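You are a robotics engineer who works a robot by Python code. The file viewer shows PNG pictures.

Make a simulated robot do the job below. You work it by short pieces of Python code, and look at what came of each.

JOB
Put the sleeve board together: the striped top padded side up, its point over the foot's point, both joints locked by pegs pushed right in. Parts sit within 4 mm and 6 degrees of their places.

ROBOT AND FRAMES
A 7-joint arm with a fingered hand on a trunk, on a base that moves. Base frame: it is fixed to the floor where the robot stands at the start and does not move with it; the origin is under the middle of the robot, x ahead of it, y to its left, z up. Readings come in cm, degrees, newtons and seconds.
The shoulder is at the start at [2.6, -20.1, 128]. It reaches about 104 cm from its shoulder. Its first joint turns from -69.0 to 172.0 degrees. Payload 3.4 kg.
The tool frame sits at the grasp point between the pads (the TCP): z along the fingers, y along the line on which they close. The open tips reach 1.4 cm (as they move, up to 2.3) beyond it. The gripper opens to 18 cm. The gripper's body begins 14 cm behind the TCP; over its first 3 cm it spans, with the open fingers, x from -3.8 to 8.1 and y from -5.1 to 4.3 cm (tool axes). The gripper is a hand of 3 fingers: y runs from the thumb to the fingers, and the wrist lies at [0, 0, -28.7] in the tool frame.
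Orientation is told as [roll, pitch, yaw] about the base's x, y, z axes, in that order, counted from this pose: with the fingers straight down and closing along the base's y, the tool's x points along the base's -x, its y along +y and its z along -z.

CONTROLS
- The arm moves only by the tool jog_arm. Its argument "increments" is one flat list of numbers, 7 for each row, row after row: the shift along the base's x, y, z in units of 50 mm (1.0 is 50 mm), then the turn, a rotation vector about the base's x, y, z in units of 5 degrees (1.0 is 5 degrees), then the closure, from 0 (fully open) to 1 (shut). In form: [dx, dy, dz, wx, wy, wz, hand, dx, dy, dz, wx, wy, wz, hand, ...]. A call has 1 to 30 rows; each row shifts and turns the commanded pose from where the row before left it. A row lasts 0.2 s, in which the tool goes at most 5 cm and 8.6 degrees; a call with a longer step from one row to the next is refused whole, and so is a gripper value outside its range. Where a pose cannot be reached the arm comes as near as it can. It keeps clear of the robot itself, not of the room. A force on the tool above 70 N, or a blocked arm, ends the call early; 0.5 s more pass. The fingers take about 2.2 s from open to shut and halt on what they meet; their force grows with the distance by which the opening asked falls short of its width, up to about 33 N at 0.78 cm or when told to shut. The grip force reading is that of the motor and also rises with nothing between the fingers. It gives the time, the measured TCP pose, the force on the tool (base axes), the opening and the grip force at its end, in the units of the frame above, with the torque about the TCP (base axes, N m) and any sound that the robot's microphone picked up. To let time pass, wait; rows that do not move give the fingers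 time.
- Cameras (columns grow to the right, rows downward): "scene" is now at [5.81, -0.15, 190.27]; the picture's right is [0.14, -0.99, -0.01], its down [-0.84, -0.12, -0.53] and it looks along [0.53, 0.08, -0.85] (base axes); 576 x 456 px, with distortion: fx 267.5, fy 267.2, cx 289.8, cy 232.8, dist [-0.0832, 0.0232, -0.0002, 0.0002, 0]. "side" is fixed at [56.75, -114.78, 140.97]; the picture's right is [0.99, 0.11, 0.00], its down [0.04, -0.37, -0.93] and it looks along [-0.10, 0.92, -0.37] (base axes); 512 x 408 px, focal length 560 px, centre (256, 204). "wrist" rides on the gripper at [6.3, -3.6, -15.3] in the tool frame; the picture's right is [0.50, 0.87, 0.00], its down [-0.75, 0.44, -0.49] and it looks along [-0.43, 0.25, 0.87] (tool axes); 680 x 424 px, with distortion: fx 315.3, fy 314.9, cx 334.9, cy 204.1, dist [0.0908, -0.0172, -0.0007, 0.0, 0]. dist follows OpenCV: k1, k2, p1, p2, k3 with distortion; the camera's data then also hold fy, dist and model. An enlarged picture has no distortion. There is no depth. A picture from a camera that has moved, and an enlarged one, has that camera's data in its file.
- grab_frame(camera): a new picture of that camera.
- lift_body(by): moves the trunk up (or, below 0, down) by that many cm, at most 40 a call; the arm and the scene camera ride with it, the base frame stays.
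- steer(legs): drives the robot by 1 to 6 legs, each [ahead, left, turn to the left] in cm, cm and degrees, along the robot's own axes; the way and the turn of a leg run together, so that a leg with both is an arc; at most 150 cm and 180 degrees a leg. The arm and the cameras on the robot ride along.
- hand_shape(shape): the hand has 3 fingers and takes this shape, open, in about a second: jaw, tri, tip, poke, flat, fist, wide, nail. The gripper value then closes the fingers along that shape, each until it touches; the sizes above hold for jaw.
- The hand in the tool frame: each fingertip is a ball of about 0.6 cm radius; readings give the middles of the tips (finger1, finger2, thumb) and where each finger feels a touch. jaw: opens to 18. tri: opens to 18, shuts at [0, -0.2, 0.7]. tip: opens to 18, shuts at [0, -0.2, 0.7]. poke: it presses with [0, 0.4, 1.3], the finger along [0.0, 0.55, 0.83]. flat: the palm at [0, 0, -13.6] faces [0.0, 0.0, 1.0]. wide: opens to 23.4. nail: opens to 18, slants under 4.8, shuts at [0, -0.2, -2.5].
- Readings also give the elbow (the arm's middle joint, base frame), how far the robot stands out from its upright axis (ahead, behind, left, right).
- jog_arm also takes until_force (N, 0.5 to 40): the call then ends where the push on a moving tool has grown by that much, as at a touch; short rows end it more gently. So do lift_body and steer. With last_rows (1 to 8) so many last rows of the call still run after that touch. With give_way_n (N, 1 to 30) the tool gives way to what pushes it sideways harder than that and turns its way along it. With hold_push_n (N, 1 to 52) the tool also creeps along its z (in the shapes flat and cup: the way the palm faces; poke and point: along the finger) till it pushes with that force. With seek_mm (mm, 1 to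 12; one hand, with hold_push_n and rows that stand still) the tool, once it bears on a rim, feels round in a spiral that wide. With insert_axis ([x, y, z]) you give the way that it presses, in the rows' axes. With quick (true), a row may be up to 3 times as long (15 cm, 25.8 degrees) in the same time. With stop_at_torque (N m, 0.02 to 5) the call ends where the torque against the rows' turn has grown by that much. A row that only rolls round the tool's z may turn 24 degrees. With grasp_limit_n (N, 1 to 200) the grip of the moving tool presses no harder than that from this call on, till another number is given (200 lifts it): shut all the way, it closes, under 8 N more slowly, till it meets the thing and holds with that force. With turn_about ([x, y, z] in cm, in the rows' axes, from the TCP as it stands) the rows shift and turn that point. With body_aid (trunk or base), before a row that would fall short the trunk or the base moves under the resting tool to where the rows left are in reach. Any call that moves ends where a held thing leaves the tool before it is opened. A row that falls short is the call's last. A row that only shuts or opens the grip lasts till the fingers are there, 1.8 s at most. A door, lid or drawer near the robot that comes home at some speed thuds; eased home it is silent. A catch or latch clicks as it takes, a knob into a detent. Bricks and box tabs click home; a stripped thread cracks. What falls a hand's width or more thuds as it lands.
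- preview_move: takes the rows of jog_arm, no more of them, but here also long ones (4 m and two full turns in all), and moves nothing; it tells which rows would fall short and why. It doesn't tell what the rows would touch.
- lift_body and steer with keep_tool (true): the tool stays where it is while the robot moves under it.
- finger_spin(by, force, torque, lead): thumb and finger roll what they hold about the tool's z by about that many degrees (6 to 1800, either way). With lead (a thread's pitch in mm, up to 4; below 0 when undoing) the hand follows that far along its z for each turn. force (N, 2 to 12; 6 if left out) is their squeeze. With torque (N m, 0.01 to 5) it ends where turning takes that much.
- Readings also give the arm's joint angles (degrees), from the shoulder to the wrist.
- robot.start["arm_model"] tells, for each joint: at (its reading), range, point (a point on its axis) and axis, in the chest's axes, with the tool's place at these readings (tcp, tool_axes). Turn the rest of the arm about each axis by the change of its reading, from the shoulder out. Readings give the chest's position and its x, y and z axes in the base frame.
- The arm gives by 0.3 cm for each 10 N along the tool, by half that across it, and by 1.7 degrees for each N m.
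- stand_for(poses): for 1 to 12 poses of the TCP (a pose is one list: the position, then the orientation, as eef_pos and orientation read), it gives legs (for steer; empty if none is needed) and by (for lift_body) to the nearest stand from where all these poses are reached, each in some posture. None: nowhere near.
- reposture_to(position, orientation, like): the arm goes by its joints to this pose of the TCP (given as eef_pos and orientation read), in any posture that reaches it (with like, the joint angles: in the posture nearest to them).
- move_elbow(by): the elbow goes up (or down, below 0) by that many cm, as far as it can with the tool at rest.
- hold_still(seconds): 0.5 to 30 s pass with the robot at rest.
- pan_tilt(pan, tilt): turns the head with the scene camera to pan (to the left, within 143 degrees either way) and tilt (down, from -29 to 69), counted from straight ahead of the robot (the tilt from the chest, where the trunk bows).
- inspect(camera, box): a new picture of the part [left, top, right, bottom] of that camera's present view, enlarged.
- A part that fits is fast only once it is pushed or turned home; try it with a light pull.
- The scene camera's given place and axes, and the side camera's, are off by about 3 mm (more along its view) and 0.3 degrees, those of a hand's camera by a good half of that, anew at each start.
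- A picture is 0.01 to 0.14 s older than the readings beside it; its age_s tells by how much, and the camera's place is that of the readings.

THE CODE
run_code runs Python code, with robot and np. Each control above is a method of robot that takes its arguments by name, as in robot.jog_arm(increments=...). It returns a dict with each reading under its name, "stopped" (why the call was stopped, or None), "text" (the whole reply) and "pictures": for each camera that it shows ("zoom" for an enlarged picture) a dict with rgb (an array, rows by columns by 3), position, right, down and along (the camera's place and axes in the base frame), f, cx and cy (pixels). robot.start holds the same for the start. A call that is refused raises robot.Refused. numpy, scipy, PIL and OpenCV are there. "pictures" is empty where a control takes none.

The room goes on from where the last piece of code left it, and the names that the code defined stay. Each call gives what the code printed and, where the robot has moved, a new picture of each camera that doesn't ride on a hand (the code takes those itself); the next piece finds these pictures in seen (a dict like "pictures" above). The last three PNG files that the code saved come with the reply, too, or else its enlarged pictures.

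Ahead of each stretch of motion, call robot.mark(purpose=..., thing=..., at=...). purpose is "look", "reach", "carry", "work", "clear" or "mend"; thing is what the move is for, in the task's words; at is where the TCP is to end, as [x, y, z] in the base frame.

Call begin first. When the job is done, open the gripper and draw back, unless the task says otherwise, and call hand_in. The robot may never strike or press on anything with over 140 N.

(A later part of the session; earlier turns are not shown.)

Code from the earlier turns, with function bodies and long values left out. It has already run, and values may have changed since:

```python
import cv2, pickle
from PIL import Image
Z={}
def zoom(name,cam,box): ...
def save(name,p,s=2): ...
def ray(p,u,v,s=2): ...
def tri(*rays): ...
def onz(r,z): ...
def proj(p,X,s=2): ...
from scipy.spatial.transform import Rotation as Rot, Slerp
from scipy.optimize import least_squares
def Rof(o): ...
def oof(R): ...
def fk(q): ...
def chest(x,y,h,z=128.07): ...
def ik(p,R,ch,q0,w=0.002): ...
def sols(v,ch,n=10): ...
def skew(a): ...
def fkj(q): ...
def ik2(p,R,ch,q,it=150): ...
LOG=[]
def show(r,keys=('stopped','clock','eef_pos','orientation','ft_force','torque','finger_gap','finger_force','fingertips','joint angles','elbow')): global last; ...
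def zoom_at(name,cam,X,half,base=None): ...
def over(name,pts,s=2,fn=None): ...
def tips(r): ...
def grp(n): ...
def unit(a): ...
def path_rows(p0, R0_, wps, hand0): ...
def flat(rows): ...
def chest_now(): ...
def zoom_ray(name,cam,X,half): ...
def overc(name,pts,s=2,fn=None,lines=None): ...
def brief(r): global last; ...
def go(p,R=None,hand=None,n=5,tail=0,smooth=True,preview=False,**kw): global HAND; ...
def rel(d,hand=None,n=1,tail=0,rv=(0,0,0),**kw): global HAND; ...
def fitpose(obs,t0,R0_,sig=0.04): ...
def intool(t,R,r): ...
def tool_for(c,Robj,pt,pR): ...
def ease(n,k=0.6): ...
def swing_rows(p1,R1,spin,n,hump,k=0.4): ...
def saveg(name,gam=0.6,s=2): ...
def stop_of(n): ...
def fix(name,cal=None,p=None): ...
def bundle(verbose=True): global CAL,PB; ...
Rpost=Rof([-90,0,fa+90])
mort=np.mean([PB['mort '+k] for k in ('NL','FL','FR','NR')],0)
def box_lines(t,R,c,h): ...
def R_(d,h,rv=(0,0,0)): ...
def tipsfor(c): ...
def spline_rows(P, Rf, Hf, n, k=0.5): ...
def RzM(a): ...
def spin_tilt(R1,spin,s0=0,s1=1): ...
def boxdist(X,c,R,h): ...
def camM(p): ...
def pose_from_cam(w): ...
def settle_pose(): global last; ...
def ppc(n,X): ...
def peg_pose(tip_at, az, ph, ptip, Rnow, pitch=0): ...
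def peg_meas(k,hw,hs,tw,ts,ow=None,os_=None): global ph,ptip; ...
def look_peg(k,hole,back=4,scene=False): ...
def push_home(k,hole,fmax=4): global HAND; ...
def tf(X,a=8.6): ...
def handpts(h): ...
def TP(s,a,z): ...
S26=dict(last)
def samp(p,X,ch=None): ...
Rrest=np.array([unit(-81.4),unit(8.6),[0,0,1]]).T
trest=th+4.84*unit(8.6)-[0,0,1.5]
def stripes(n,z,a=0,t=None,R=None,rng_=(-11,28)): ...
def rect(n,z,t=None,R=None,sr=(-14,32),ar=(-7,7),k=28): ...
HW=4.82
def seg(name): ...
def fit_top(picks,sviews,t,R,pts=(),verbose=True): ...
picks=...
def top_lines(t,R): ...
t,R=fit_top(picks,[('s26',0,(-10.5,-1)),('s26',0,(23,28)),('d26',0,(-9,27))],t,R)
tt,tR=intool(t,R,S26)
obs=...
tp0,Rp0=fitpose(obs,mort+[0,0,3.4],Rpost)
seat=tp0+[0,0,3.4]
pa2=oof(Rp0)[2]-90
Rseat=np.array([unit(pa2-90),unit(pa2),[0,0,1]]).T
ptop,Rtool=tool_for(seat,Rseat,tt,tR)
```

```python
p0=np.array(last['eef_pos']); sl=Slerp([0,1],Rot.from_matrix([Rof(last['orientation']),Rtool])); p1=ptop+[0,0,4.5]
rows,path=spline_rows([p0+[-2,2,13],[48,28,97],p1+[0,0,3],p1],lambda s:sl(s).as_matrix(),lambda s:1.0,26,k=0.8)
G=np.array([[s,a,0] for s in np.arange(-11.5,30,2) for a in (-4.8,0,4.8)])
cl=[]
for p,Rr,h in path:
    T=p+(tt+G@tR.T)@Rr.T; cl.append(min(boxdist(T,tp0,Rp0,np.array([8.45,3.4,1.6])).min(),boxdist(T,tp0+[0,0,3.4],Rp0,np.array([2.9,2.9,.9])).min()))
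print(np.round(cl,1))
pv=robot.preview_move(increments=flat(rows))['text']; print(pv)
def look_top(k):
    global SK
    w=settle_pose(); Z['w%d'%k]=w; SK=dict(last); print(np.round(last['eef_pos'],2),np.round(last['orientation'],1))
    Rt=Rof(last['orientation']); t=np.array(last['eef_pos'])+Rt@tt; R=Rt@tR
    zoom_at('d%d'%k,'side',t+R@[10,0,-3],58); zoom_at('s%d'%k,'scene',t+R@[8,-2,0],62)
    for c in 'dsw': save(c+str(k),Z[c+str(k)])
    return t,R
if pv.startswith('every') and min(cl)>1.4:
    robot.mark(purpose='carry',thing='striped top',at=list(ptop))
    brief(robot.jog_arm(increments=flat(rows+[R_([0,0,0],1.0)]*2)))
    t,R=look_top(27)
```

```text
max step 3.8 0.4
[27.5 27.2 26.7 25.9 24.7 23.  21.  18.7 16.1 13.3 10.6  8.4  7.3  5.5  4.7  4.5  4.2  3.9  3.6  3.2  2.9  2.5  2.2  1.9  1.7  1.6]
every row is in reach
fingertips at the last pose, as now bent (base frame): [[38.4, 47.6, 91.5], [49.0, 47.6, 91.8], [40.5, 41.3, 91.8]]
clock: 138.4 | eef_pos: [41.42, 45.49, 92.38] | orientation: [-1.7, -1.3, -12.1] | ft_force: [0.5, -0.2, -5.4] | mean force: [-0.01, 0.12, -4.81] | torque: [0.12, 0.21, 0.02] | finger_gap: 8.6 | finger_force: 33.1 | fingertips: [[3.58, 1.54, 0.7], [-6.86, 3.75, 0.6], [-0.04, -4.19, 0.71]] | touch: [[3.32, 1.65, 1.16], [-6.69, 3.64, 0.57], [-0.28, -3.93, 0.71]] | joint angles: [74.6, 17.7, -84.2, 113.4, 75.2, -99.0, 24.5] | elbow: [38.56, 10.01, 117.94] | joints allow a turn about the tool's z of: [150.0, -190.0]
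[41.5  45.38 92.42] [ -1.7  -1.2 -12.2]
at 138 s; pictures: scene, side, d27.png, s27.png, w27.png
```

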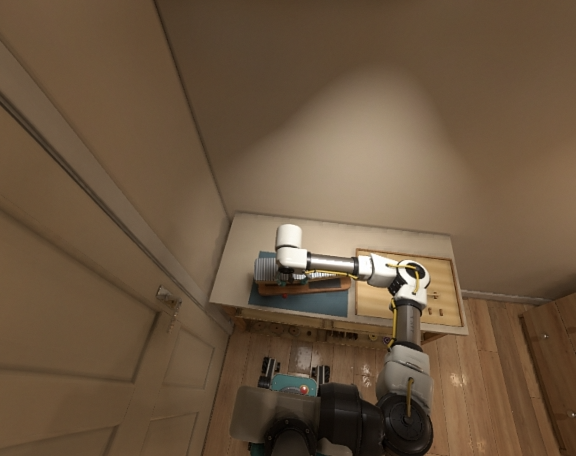

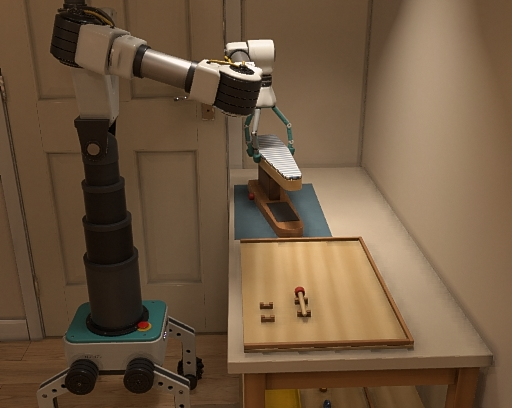

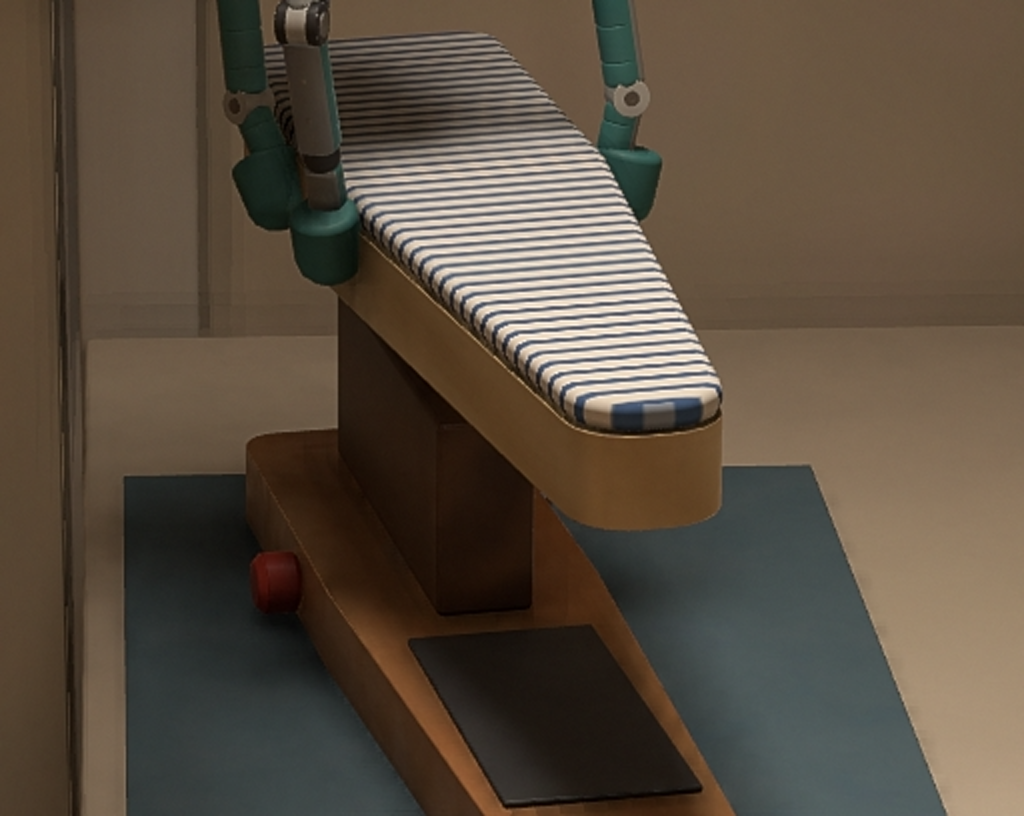

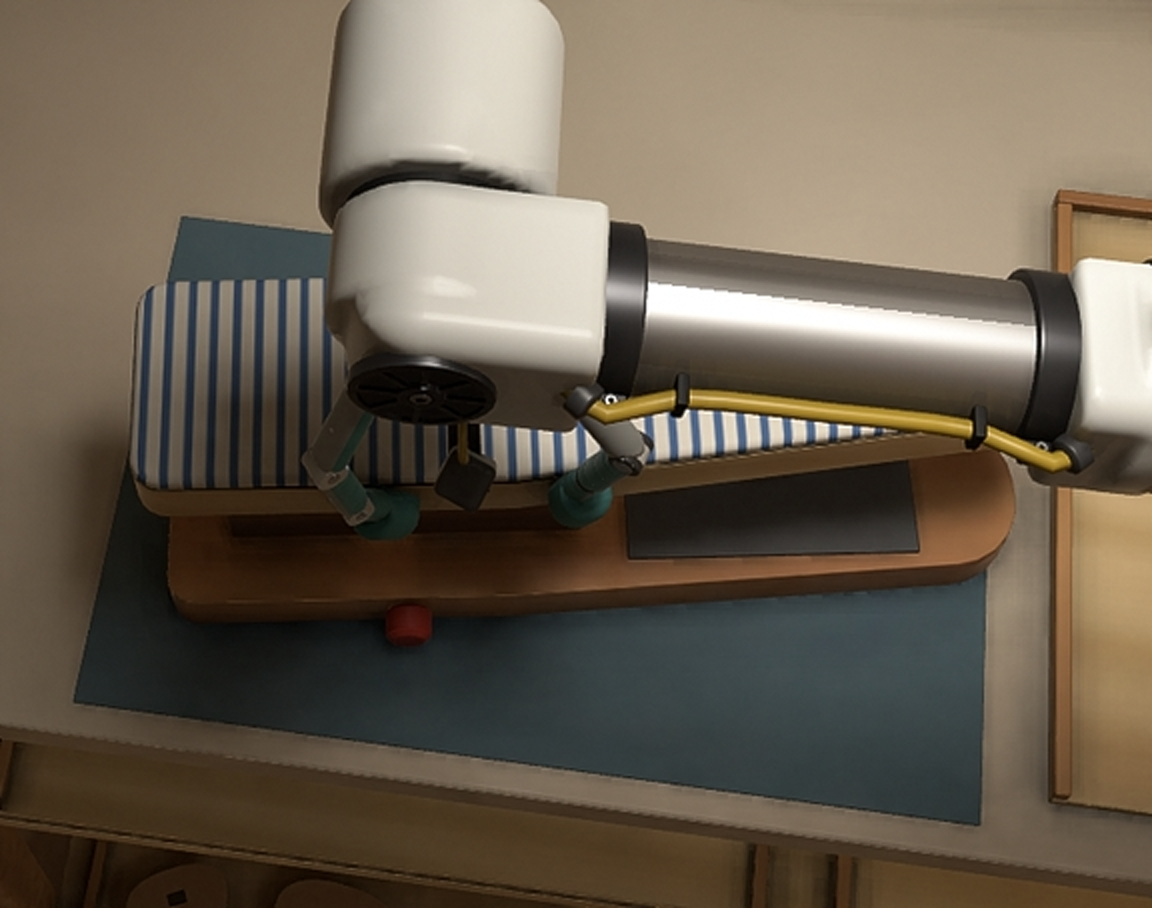

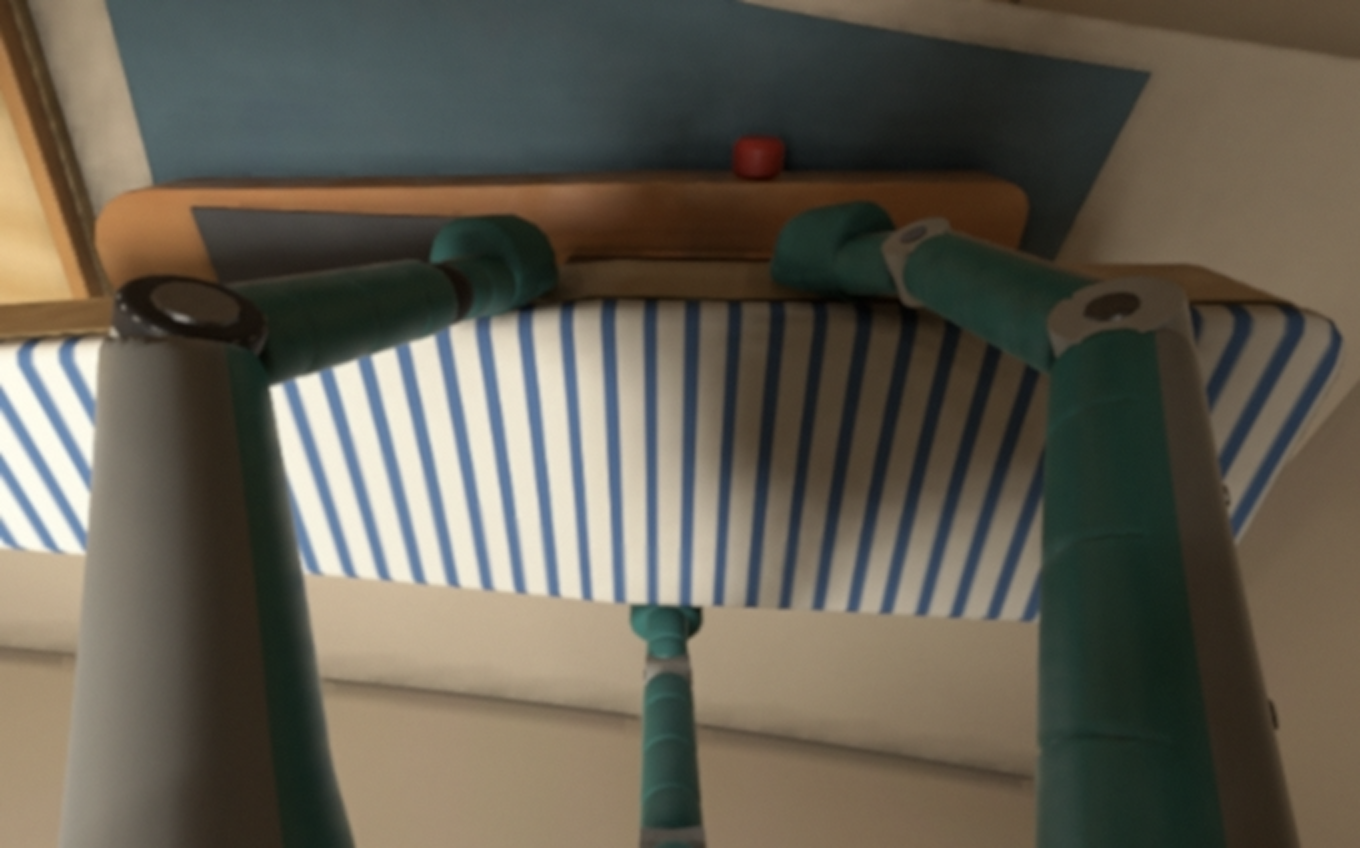

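```python
zoom_at('s27b','scene',t+R@[-4,-3,-3],26); saveg('s27b',0.65)
zoom_at('d27b','side',t+R@[14,0,1],34); saveg('d27b',0.7)
zoom('w27b','wrist',[250,55,560,200]); saveg('w27b',0.65)
```

```text
at 138 s; pictures: s27b.png, d27b.png, w27b.png
```

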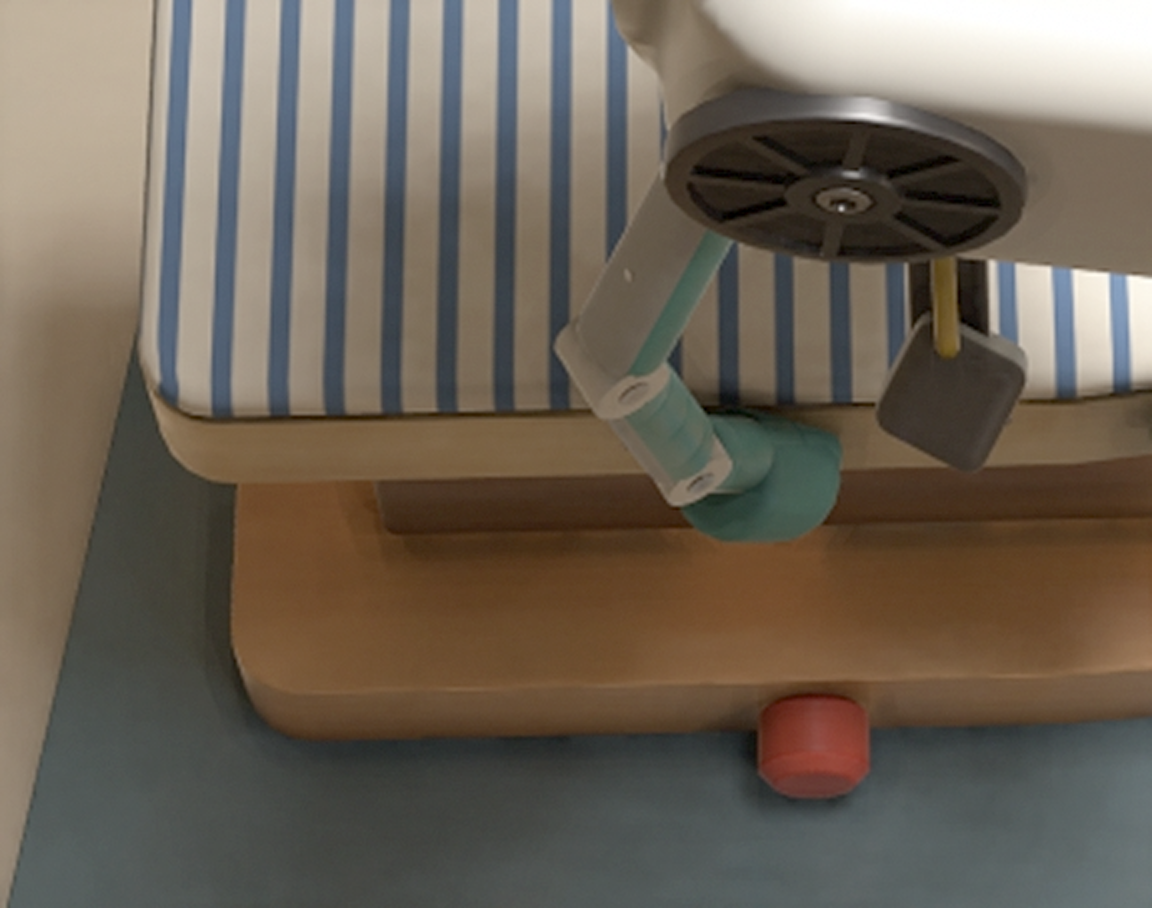

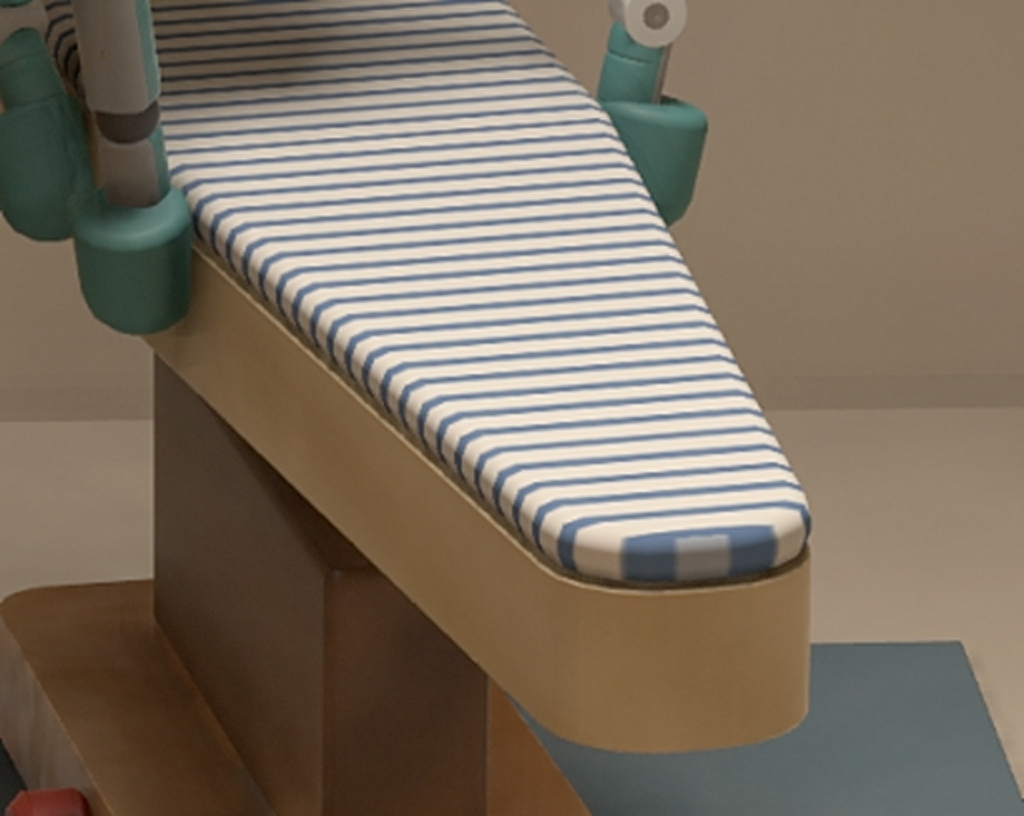

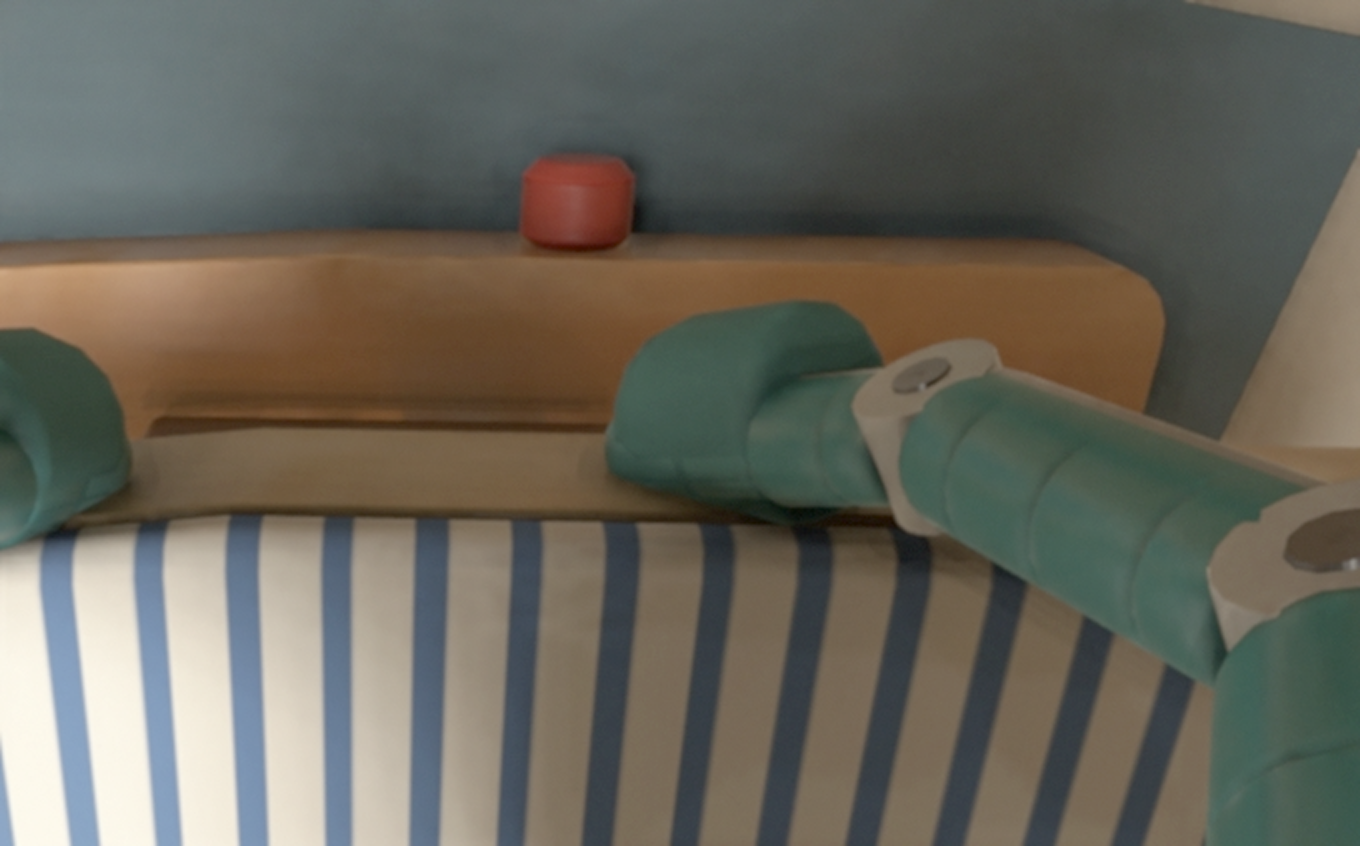

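```python
def relrep(t,R):
    r=t-seat; print('   -> offset from seat: along(point) %.2f far %.2f up %.2f; daz %.2f'%(r@Rseat[:,0],r@Rseat[:,1],r[2],np.degrees(np.arctan2(R[1,1],R[0,1]))-pa2))
# bias check on the rest pose
pr=[('s23_top2','nb1',130,616),('s23_top2','nb1',890,708),('s23_top','nb2',985,555),('s23_top2','hb',49,400),('s23_top2','nt1',170,553),('s23_top2','nt1',900,645),('s23_top2','fp1',170,107),('s23_top','fp2',980,414),('d23_top','nb2',443,815),('d23_top','nb2',380,690),('d_top','nb2',530,730),('d23_top','fp1',690,190),('d23_top','fp1',820,450),('d_top','fp2',695,600),('d23_top','nt2',500,770)]
tr,Rr=fit_top(pr,[('s23_top',0,(-10.5,28)),('d_top',0,(-9,27))],trest,Rrest); print('rest',trest)
Rt=Rof(SK['orientation']); t0=np.array(SK['eef_pos'])+Rt@tt; Rq=Rt@tR
pf=[('s27b','nb1',240,483),('s27b','nb1',660,475),('s27b','nb1',1020,465),('s27b','nt1',230,420),('s27b','nt1',580,412),('s27b','nt1',1040,400),('s27','nb2',640,492),('s27','nb2',950,455),('s27','fp1',180,282),('s27','fp1',320,279),('s27b','ht',146,200),
('d27b','nb2',160,358),('d27b','nb2',530,712),('d27b','nt2',200,254),('d27b','nt2',540,561),('d27b','fp1',510,3),('d27b','fp1',585,85),('d27b','fp2',660,212),('d27b','fp2',795,478),('d27','fp1',500,44)]
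t1,R1=fit_top(pf,[('s27b',-2.5,(-10.5,-4)),('s27',2.5,(-10.5,-3.5)),('s27',-3.0,(10,16))],t0,Rq); relrep(t1,R1)
t1,R1=fit_top(pf,[('s27b',-2.5,(-10.5,-4)),('s27',2.5,(-10.5,-3.5)),('s27',-3.0,(10,16)),('d27b',0,(4,27))],t1,R1); relrep(t1,R1)
pw=[('w27b','nb1',300,428),('w27b','nb1',600,433),('w27b','nb1',1340,448),('w27b','nt1',280,510),('w27b','nt1',680,518),('w27','nb2',100,297),('w27','nb2',10,303),('w27','nt2',20,339),('w27','nt1',1230,304),('w27','fp1',720,606),('w27','fp1',1030,621),('w27','fp2',310,573),('w27','fp2',20,549)]
t2,R2=fit_top(pw,[('w27',0,(-5,11.5)),('w27',-3.5,(-2,9)),('w27',3.5,(-7,14))],t0,Rq); relrep(t2,R2)
W=fix('w27b'); hh=onz(ray(W,578,201),77.27); print('peg head by wrist',(hh-tp0)@Rseat, 'foot edge',(onz(ray(W,400,256),78.77)-tp0)@Rseat,(onz(ray(W,1050,265),78.77)-tp0)@Rseat,'post corner',(onz(ray(W,153,417),78.77)-tp0)@Rseat)
print('plate',onz(ray(fix('w27'),191,207),79.08),PB['plate NR'])
S=fix('s27b'); print('peg head by scene',(onz(ray(S,814,746),77.27)-tp0)@Rseat,'foot edge',(onz(ray(S,320,692),78.77)-tp0)@Rseat,(onz(ray(S,1020,675),78.77)-tp0)@Rseat,'heel',(onz(ray(S,234,560),78.77)-tp0)@Rseat)
```

```text
edge res mm [-0.1  0.5  1.4 -0.2  0.5  0.2  0.  -0.2 -0.7 -0.2  0.6 -0.6  0.2 -1.3 -0.3]
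s23_top 39 stripe mean 0.02 sd 0.21 mm
d_top 35 stripe mean 0.02 sd 0.11 mm
t [65.29  6.56 76.61] az 8.22 pitch 0.14 roll 0.75
rest [65.25  6.55 76.62]
edge res mm [-0.3 -0.6 -0.3  0.5  0.5  0.8  0.1  0.1 -0.1 -0.2  0.5 -0.9  0.2 -1.1  0.1  0.7  0.8  0.3 -1.  -0.2]
s27 13 stripe mean -0.08 sd 0.09 mm
s27b 6 stripe mean -0.07 sd 0.12 mm
t [43.45 49.54 89.96] az 17.55 pitch -0.11 roll 1.42
   -> offset from seat: along(point) -0.11 far 0.17 up 4.20; daz -0.23
edge res mm [-0.3 -0.6 -0.3  0.4  0.4  0.6 -0.  -0.1 -0.1 -0.1  0.5 -0.8  0.5 -1.1  0.3  0.9  1.   0.3 -1.1 -0.1]
d27b 23 stripe mean -0.04 sd 0.03 mm
s27 13 stripe mean -0.08 sd 0.08 mm
s27b 6 stripe mean -0.03 sd 0.13 mm
t [43.46 49.55 89.91] az 17.62 pitch -0.22 roll 1.19
   -> offset from seat: along(point) -0.12 far 0.18 up 4.16; daz -0.15
edge res mm [-0.3 -0.4 -0.2 -0.1 -0.1 -0.4 -0.2  0.2  0.3  0.6  0.7  0.7  0.3]
w27 46 stripe mean 0.03 sd 0.32 mm
t [43.03 50.46 90.05] az 17.31 pitch 0.17 roll 0.47
   -> offset from seat: along(point) -1.12 far 0.05 up 4.29; daz -0.47
peg head by wrist [-0.06 -5.7  -5.08] foot edge [ 3.45 -4.89 -3.58] [-9.01 -4.82 -3.58] post corner [ 8.53 -1.67 -3.58]
plate [47.61 24.89 79.08] [47.74 24.97 79.1 ]
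peg head by scene [-0.01 -5.58 -5.08] foot edge [-9.71 -4.71 -3.58] [ 4.1  -4.76 -3.58] heel [-11.51  -1.94  -3.58]
at 138 s; pictures: none, as the robot has not moved
```

```python
tcur=seat+Rseat@[-0.12,0.09,4.22]
rv=Rseat[:,0]*(-0.45)+np.array([0,0,0.25])
dR=Rot.from_rotvec(np.radians(rv)).as_matrix(); pe=np.array(SK['eef_pos'])
pn=seat+[0,0,3.5]+dR@(pe-tcur); print(pn-pe)
robot.mark(purpose='carry',thing='striped top onto the post',at=list(pn-[0,0,3.5]))
rel(pn-pe,rv=rv,n=2,tail=1)
rel([0,0,-1.6],n=5,until_force=3.5)
t,R=look_top(28)
```

```text
[-0.01 -0.14 -0.7 ]
clock: 139.6 | eef_pos: [41.39, 45.29, 91.77] | orientation: [-1.9, -1.2, -12.2] | ft_force: [-1.0, 0.1, -5.6] | torque: [0.1, 0.2, -0.05] | finger_gap: 8.6 | finger_force: 33.0 | fingertips: [[3.58, 1.54, 0.7], [-6.86, 3.75, 0.6], [-0.04, -4.19, 0.71]] | touch: [[3.36, 1.66, 1.13], [-6.66, 3.65, 0.64], [-0.35, -3.98, 0.69]] | joint angles: [74.2, 17.7, -84.6, 113.0, 74.8, -98.7, 24.1] | elbow: [38.33, 9.88, 117.54] | joints allow a turn about the tool's z of: [150.0, -190.0]
clock: 141.3 | eef_pos: [41.43, 45.26, 90.18] | orientation: [-1.9, -1.2, -12.2] | ft_force: [-0.2, 0.7, -4.5] | torque: [0.15, 0.19, -0.02] | finger_gap: 8.6 | finger_force: 33.5 | fingertips: [[3.51, 1.61, 0.7], [-6.86, 3.75, 0.6], [-0.04, -4.19, 0.71]] | touch: [[3.31, 1.75, 1.16], [-6.63, 3.66, 0.56], [-0.33, -3.96, 0.72]] | joint angles: [72.9, 17.8, -85.7, 112.4, 73.1, -97.6, 23.6] | elbow: [38.15, 9.71, 116.66] | joints allow a turn about the tool's z of: [150.0, -190.0]
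[41.48 45.21 90.22] [ -1.9  -0.8 -12.1]
at 141 s; pictures: scene, side, d28.png, s28.png, w28.png
```

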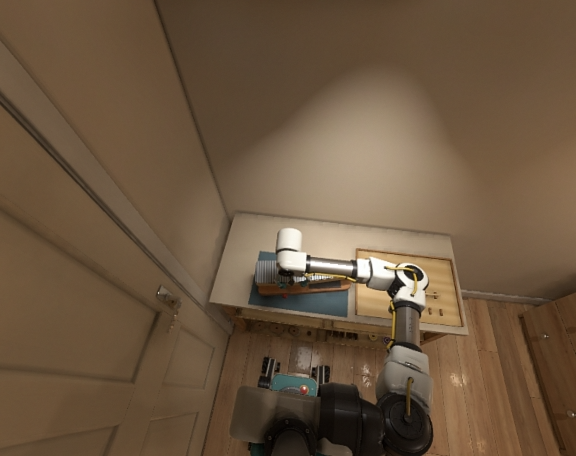

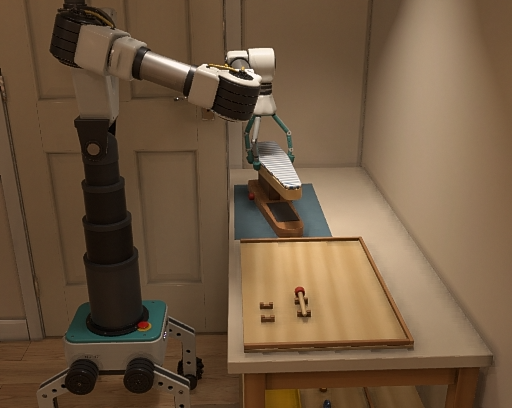

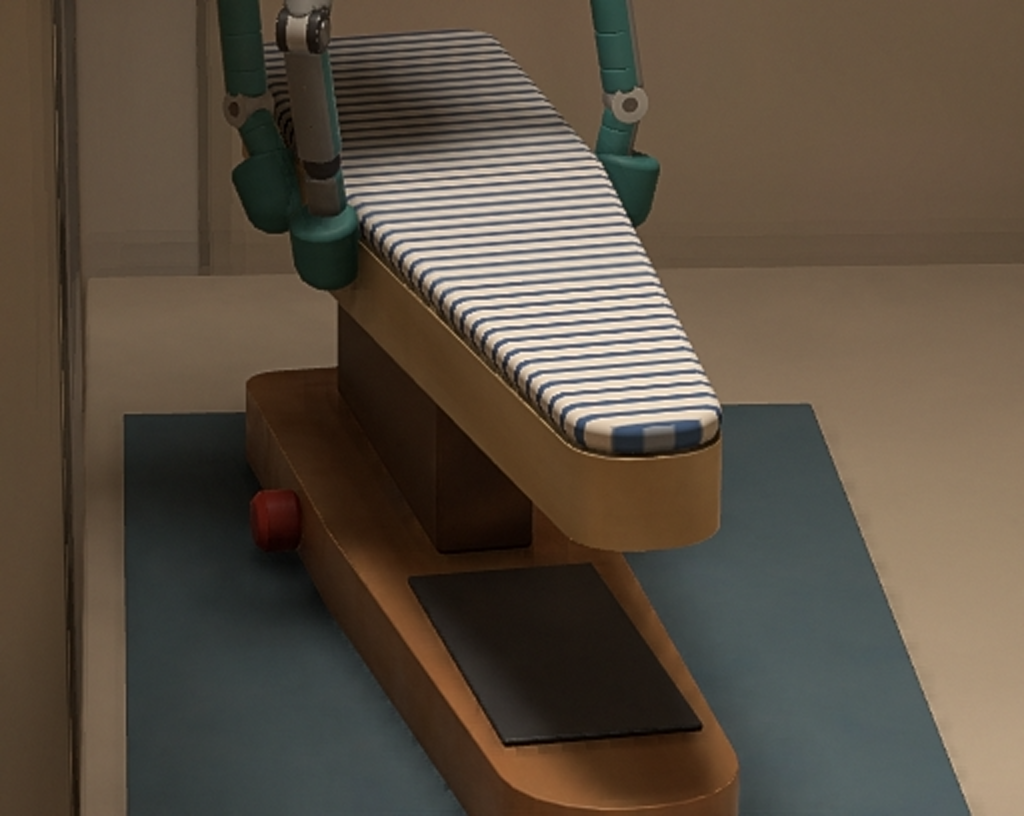

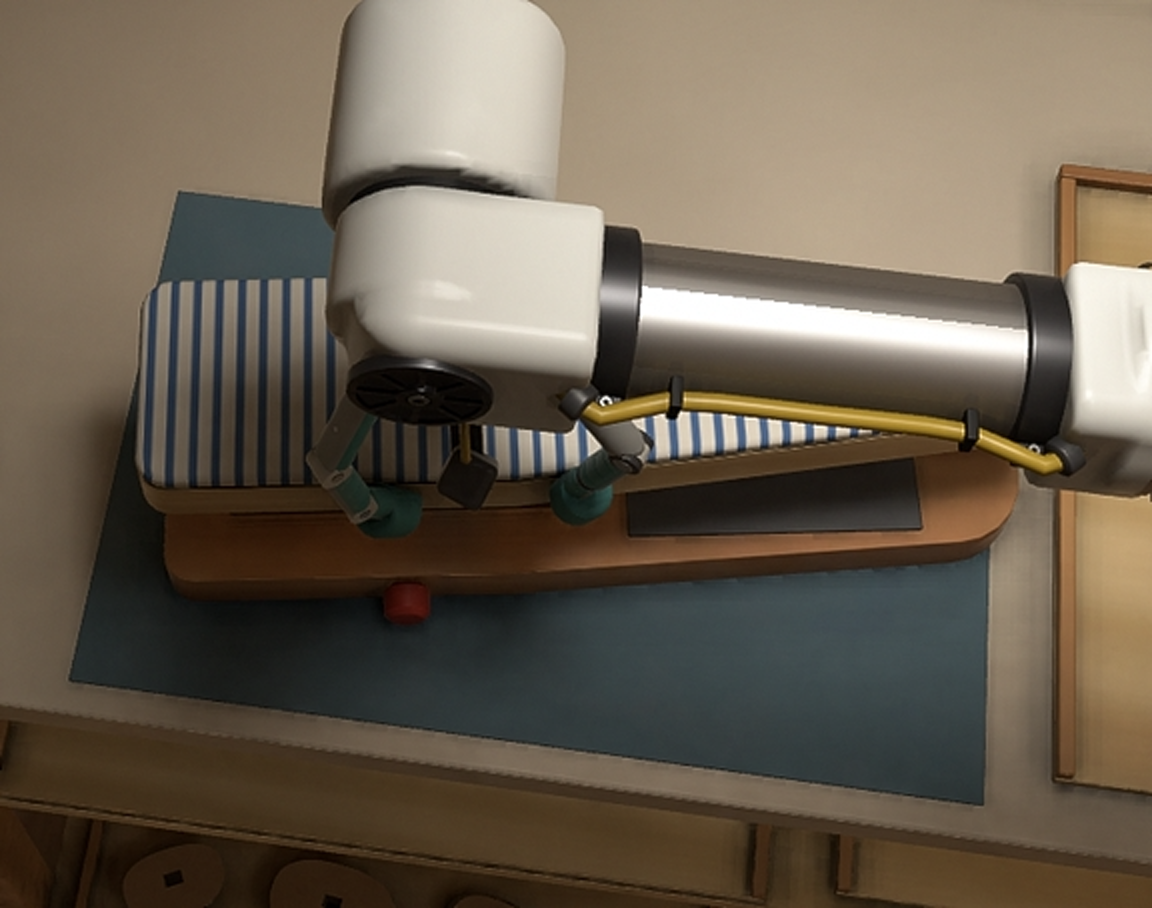

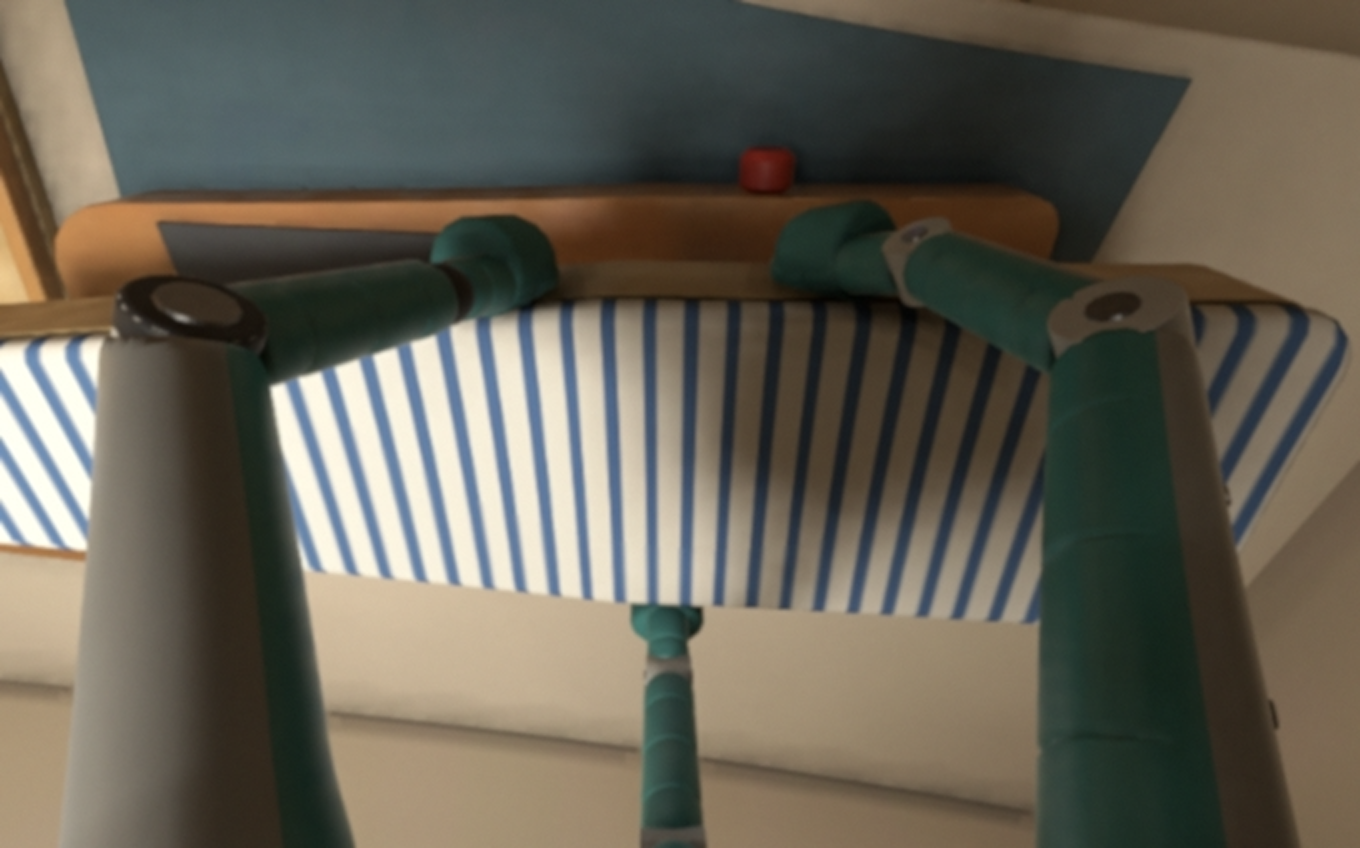

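```python
rel([0,0,-2.3],rv=-0.8*Rseat[:,1],n=7,tail=2,until_force=9)
t,R=look_top(29)
```

```text
clock: 143.5 | eef_pos: [41.4, 45.46, 88.52] | orientation: [-2.7, -1.4, -12.2] | ft_force: [-0.7, -0.1, -2.2] | torque: [0.06, 0.11, 0.02] | finger_gap: 8.63 | finger_force: 33.6 | fingertips: [[3.53, 1.45, 0.71], [-7.01, 3.74, 0.62], [-0.04, -4.19, 0.71]] | touch: [[3.2, 1.72, 1.09], [-6.63, 3.55, 0.57], [-0.27, -4.07, 0.73]] | joint angles: [71.9, 17.0, -87.1, 111.0, 71.5, -97.1, 23.3] | elbow: [37.84, 10.24, 116.04] | joints allow a turn about the tool's z of: [150.0, -200.0] | stopped in row 8: the force on the tool changed by as much as was asked; the commanded pose now lies on the row's line, as far along as the tool got
[41.5  45.23 88.61] [ -2.6  -1.3 -12.1]
at 143 s; pictures: scene, side, d29.png, s29.png, w29.png
```

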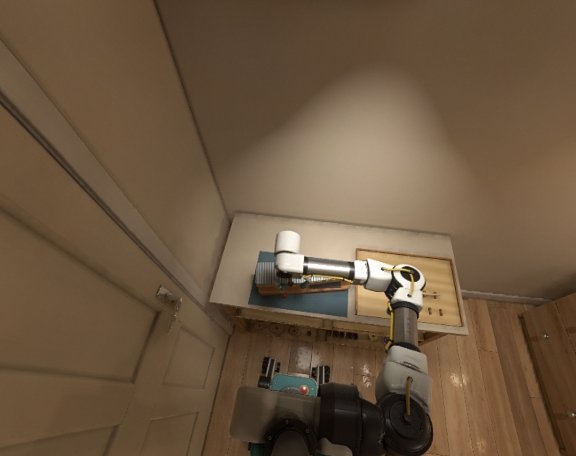

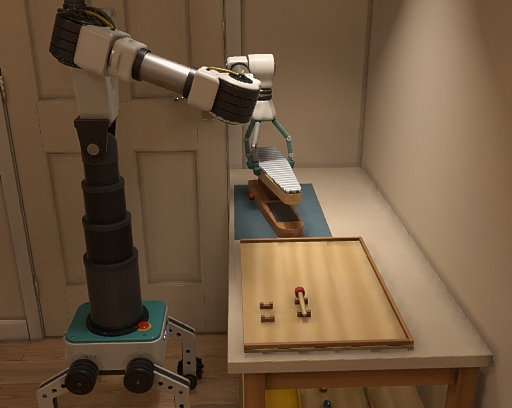

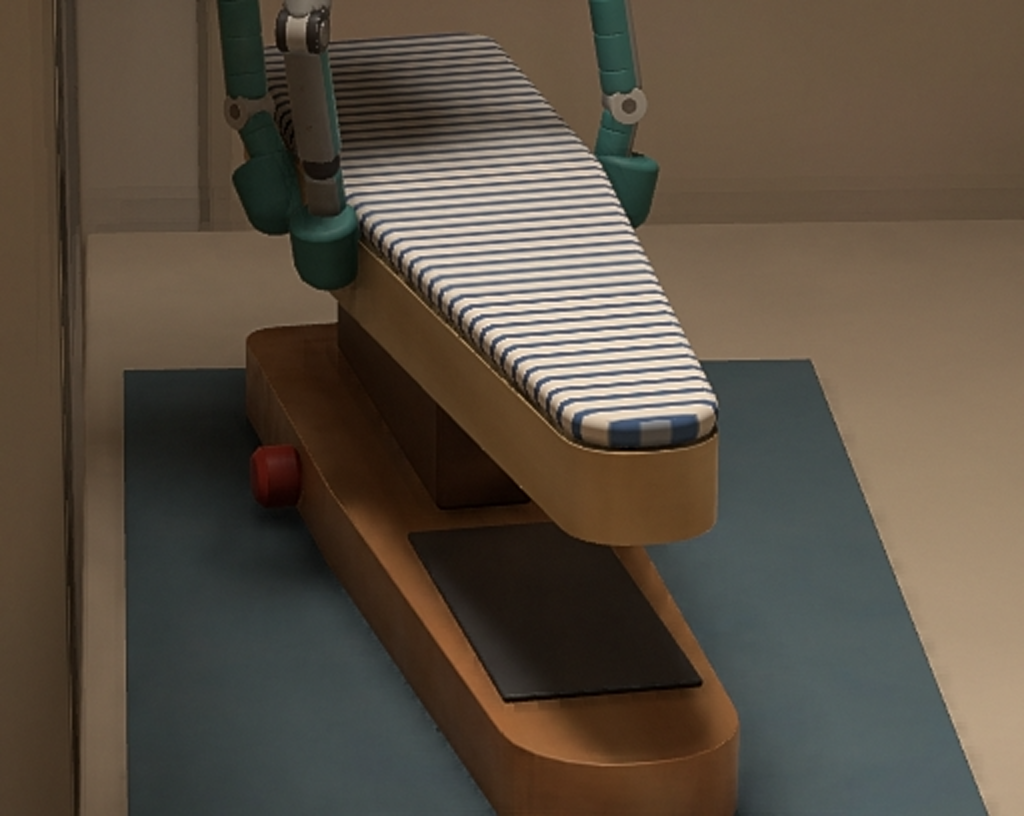

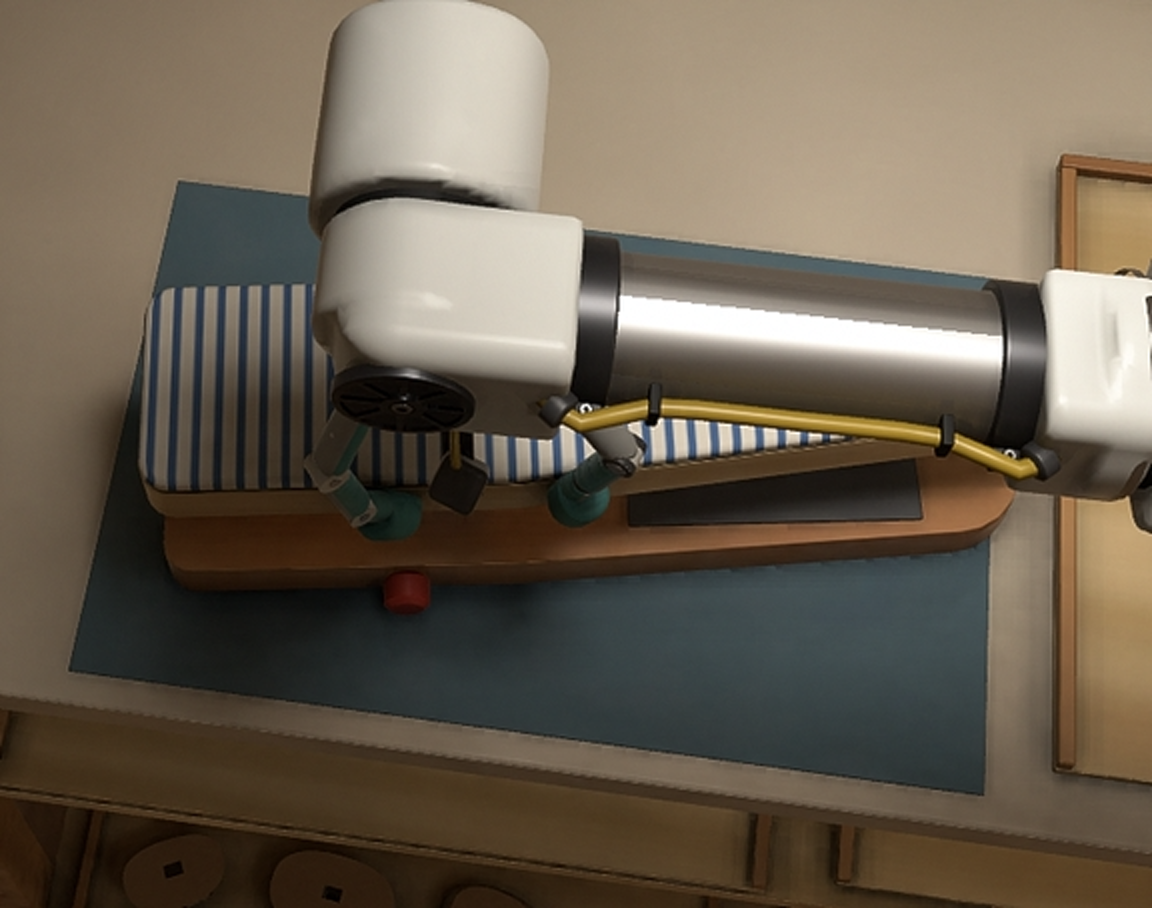

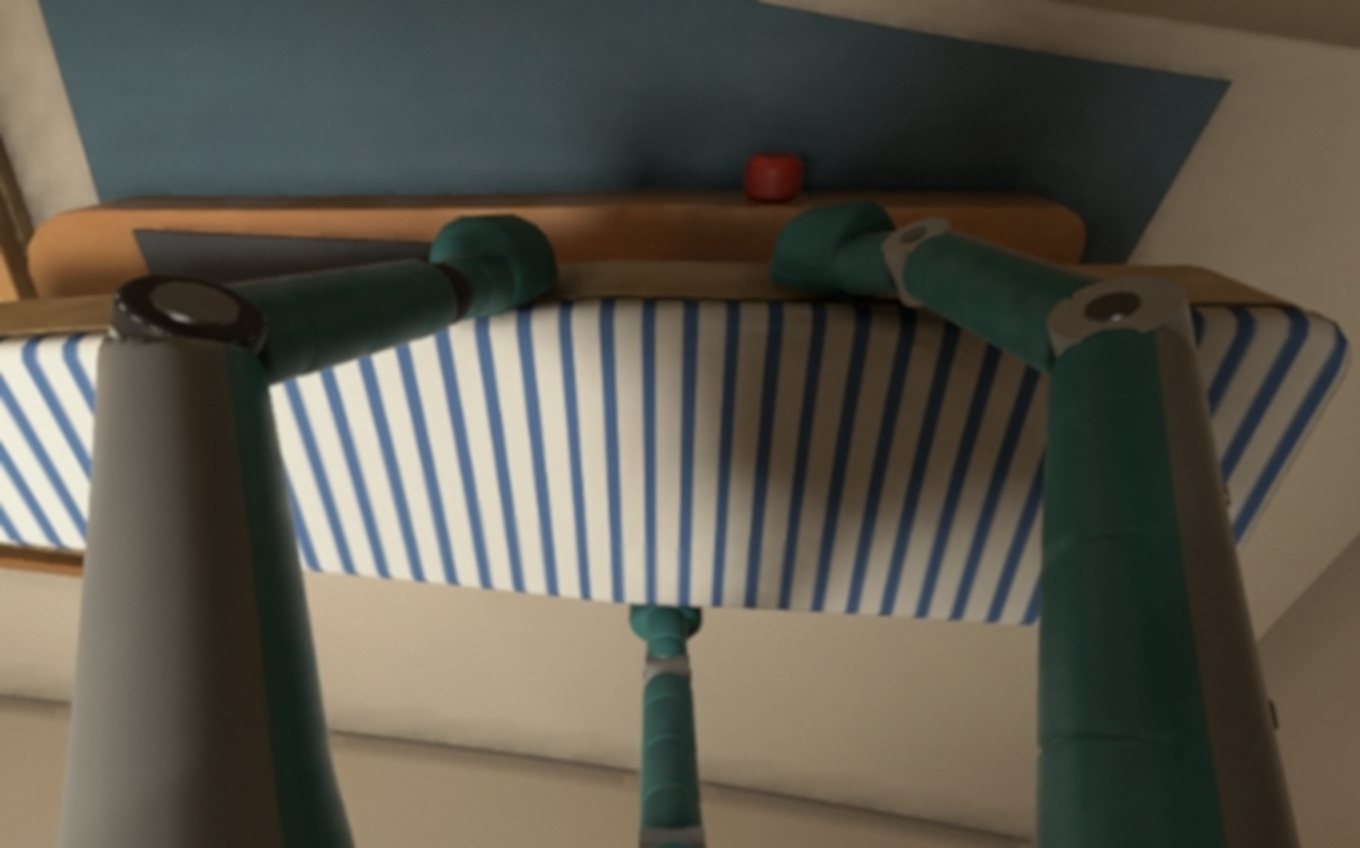

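```python
zoom_at('s29b','scene',t+R@[-4,-3,-1],26); saveg('s29b',0.65)
zoom_at('d29b','side',t+R@[14,0,1],34); saveg('d29b',0.7)
print(t,seat)
```

```text
[43.22 49.24 86.2 ] [43.32 49.39 85.75]
at 143 s; pictures: s29b.png, d29b.png
```

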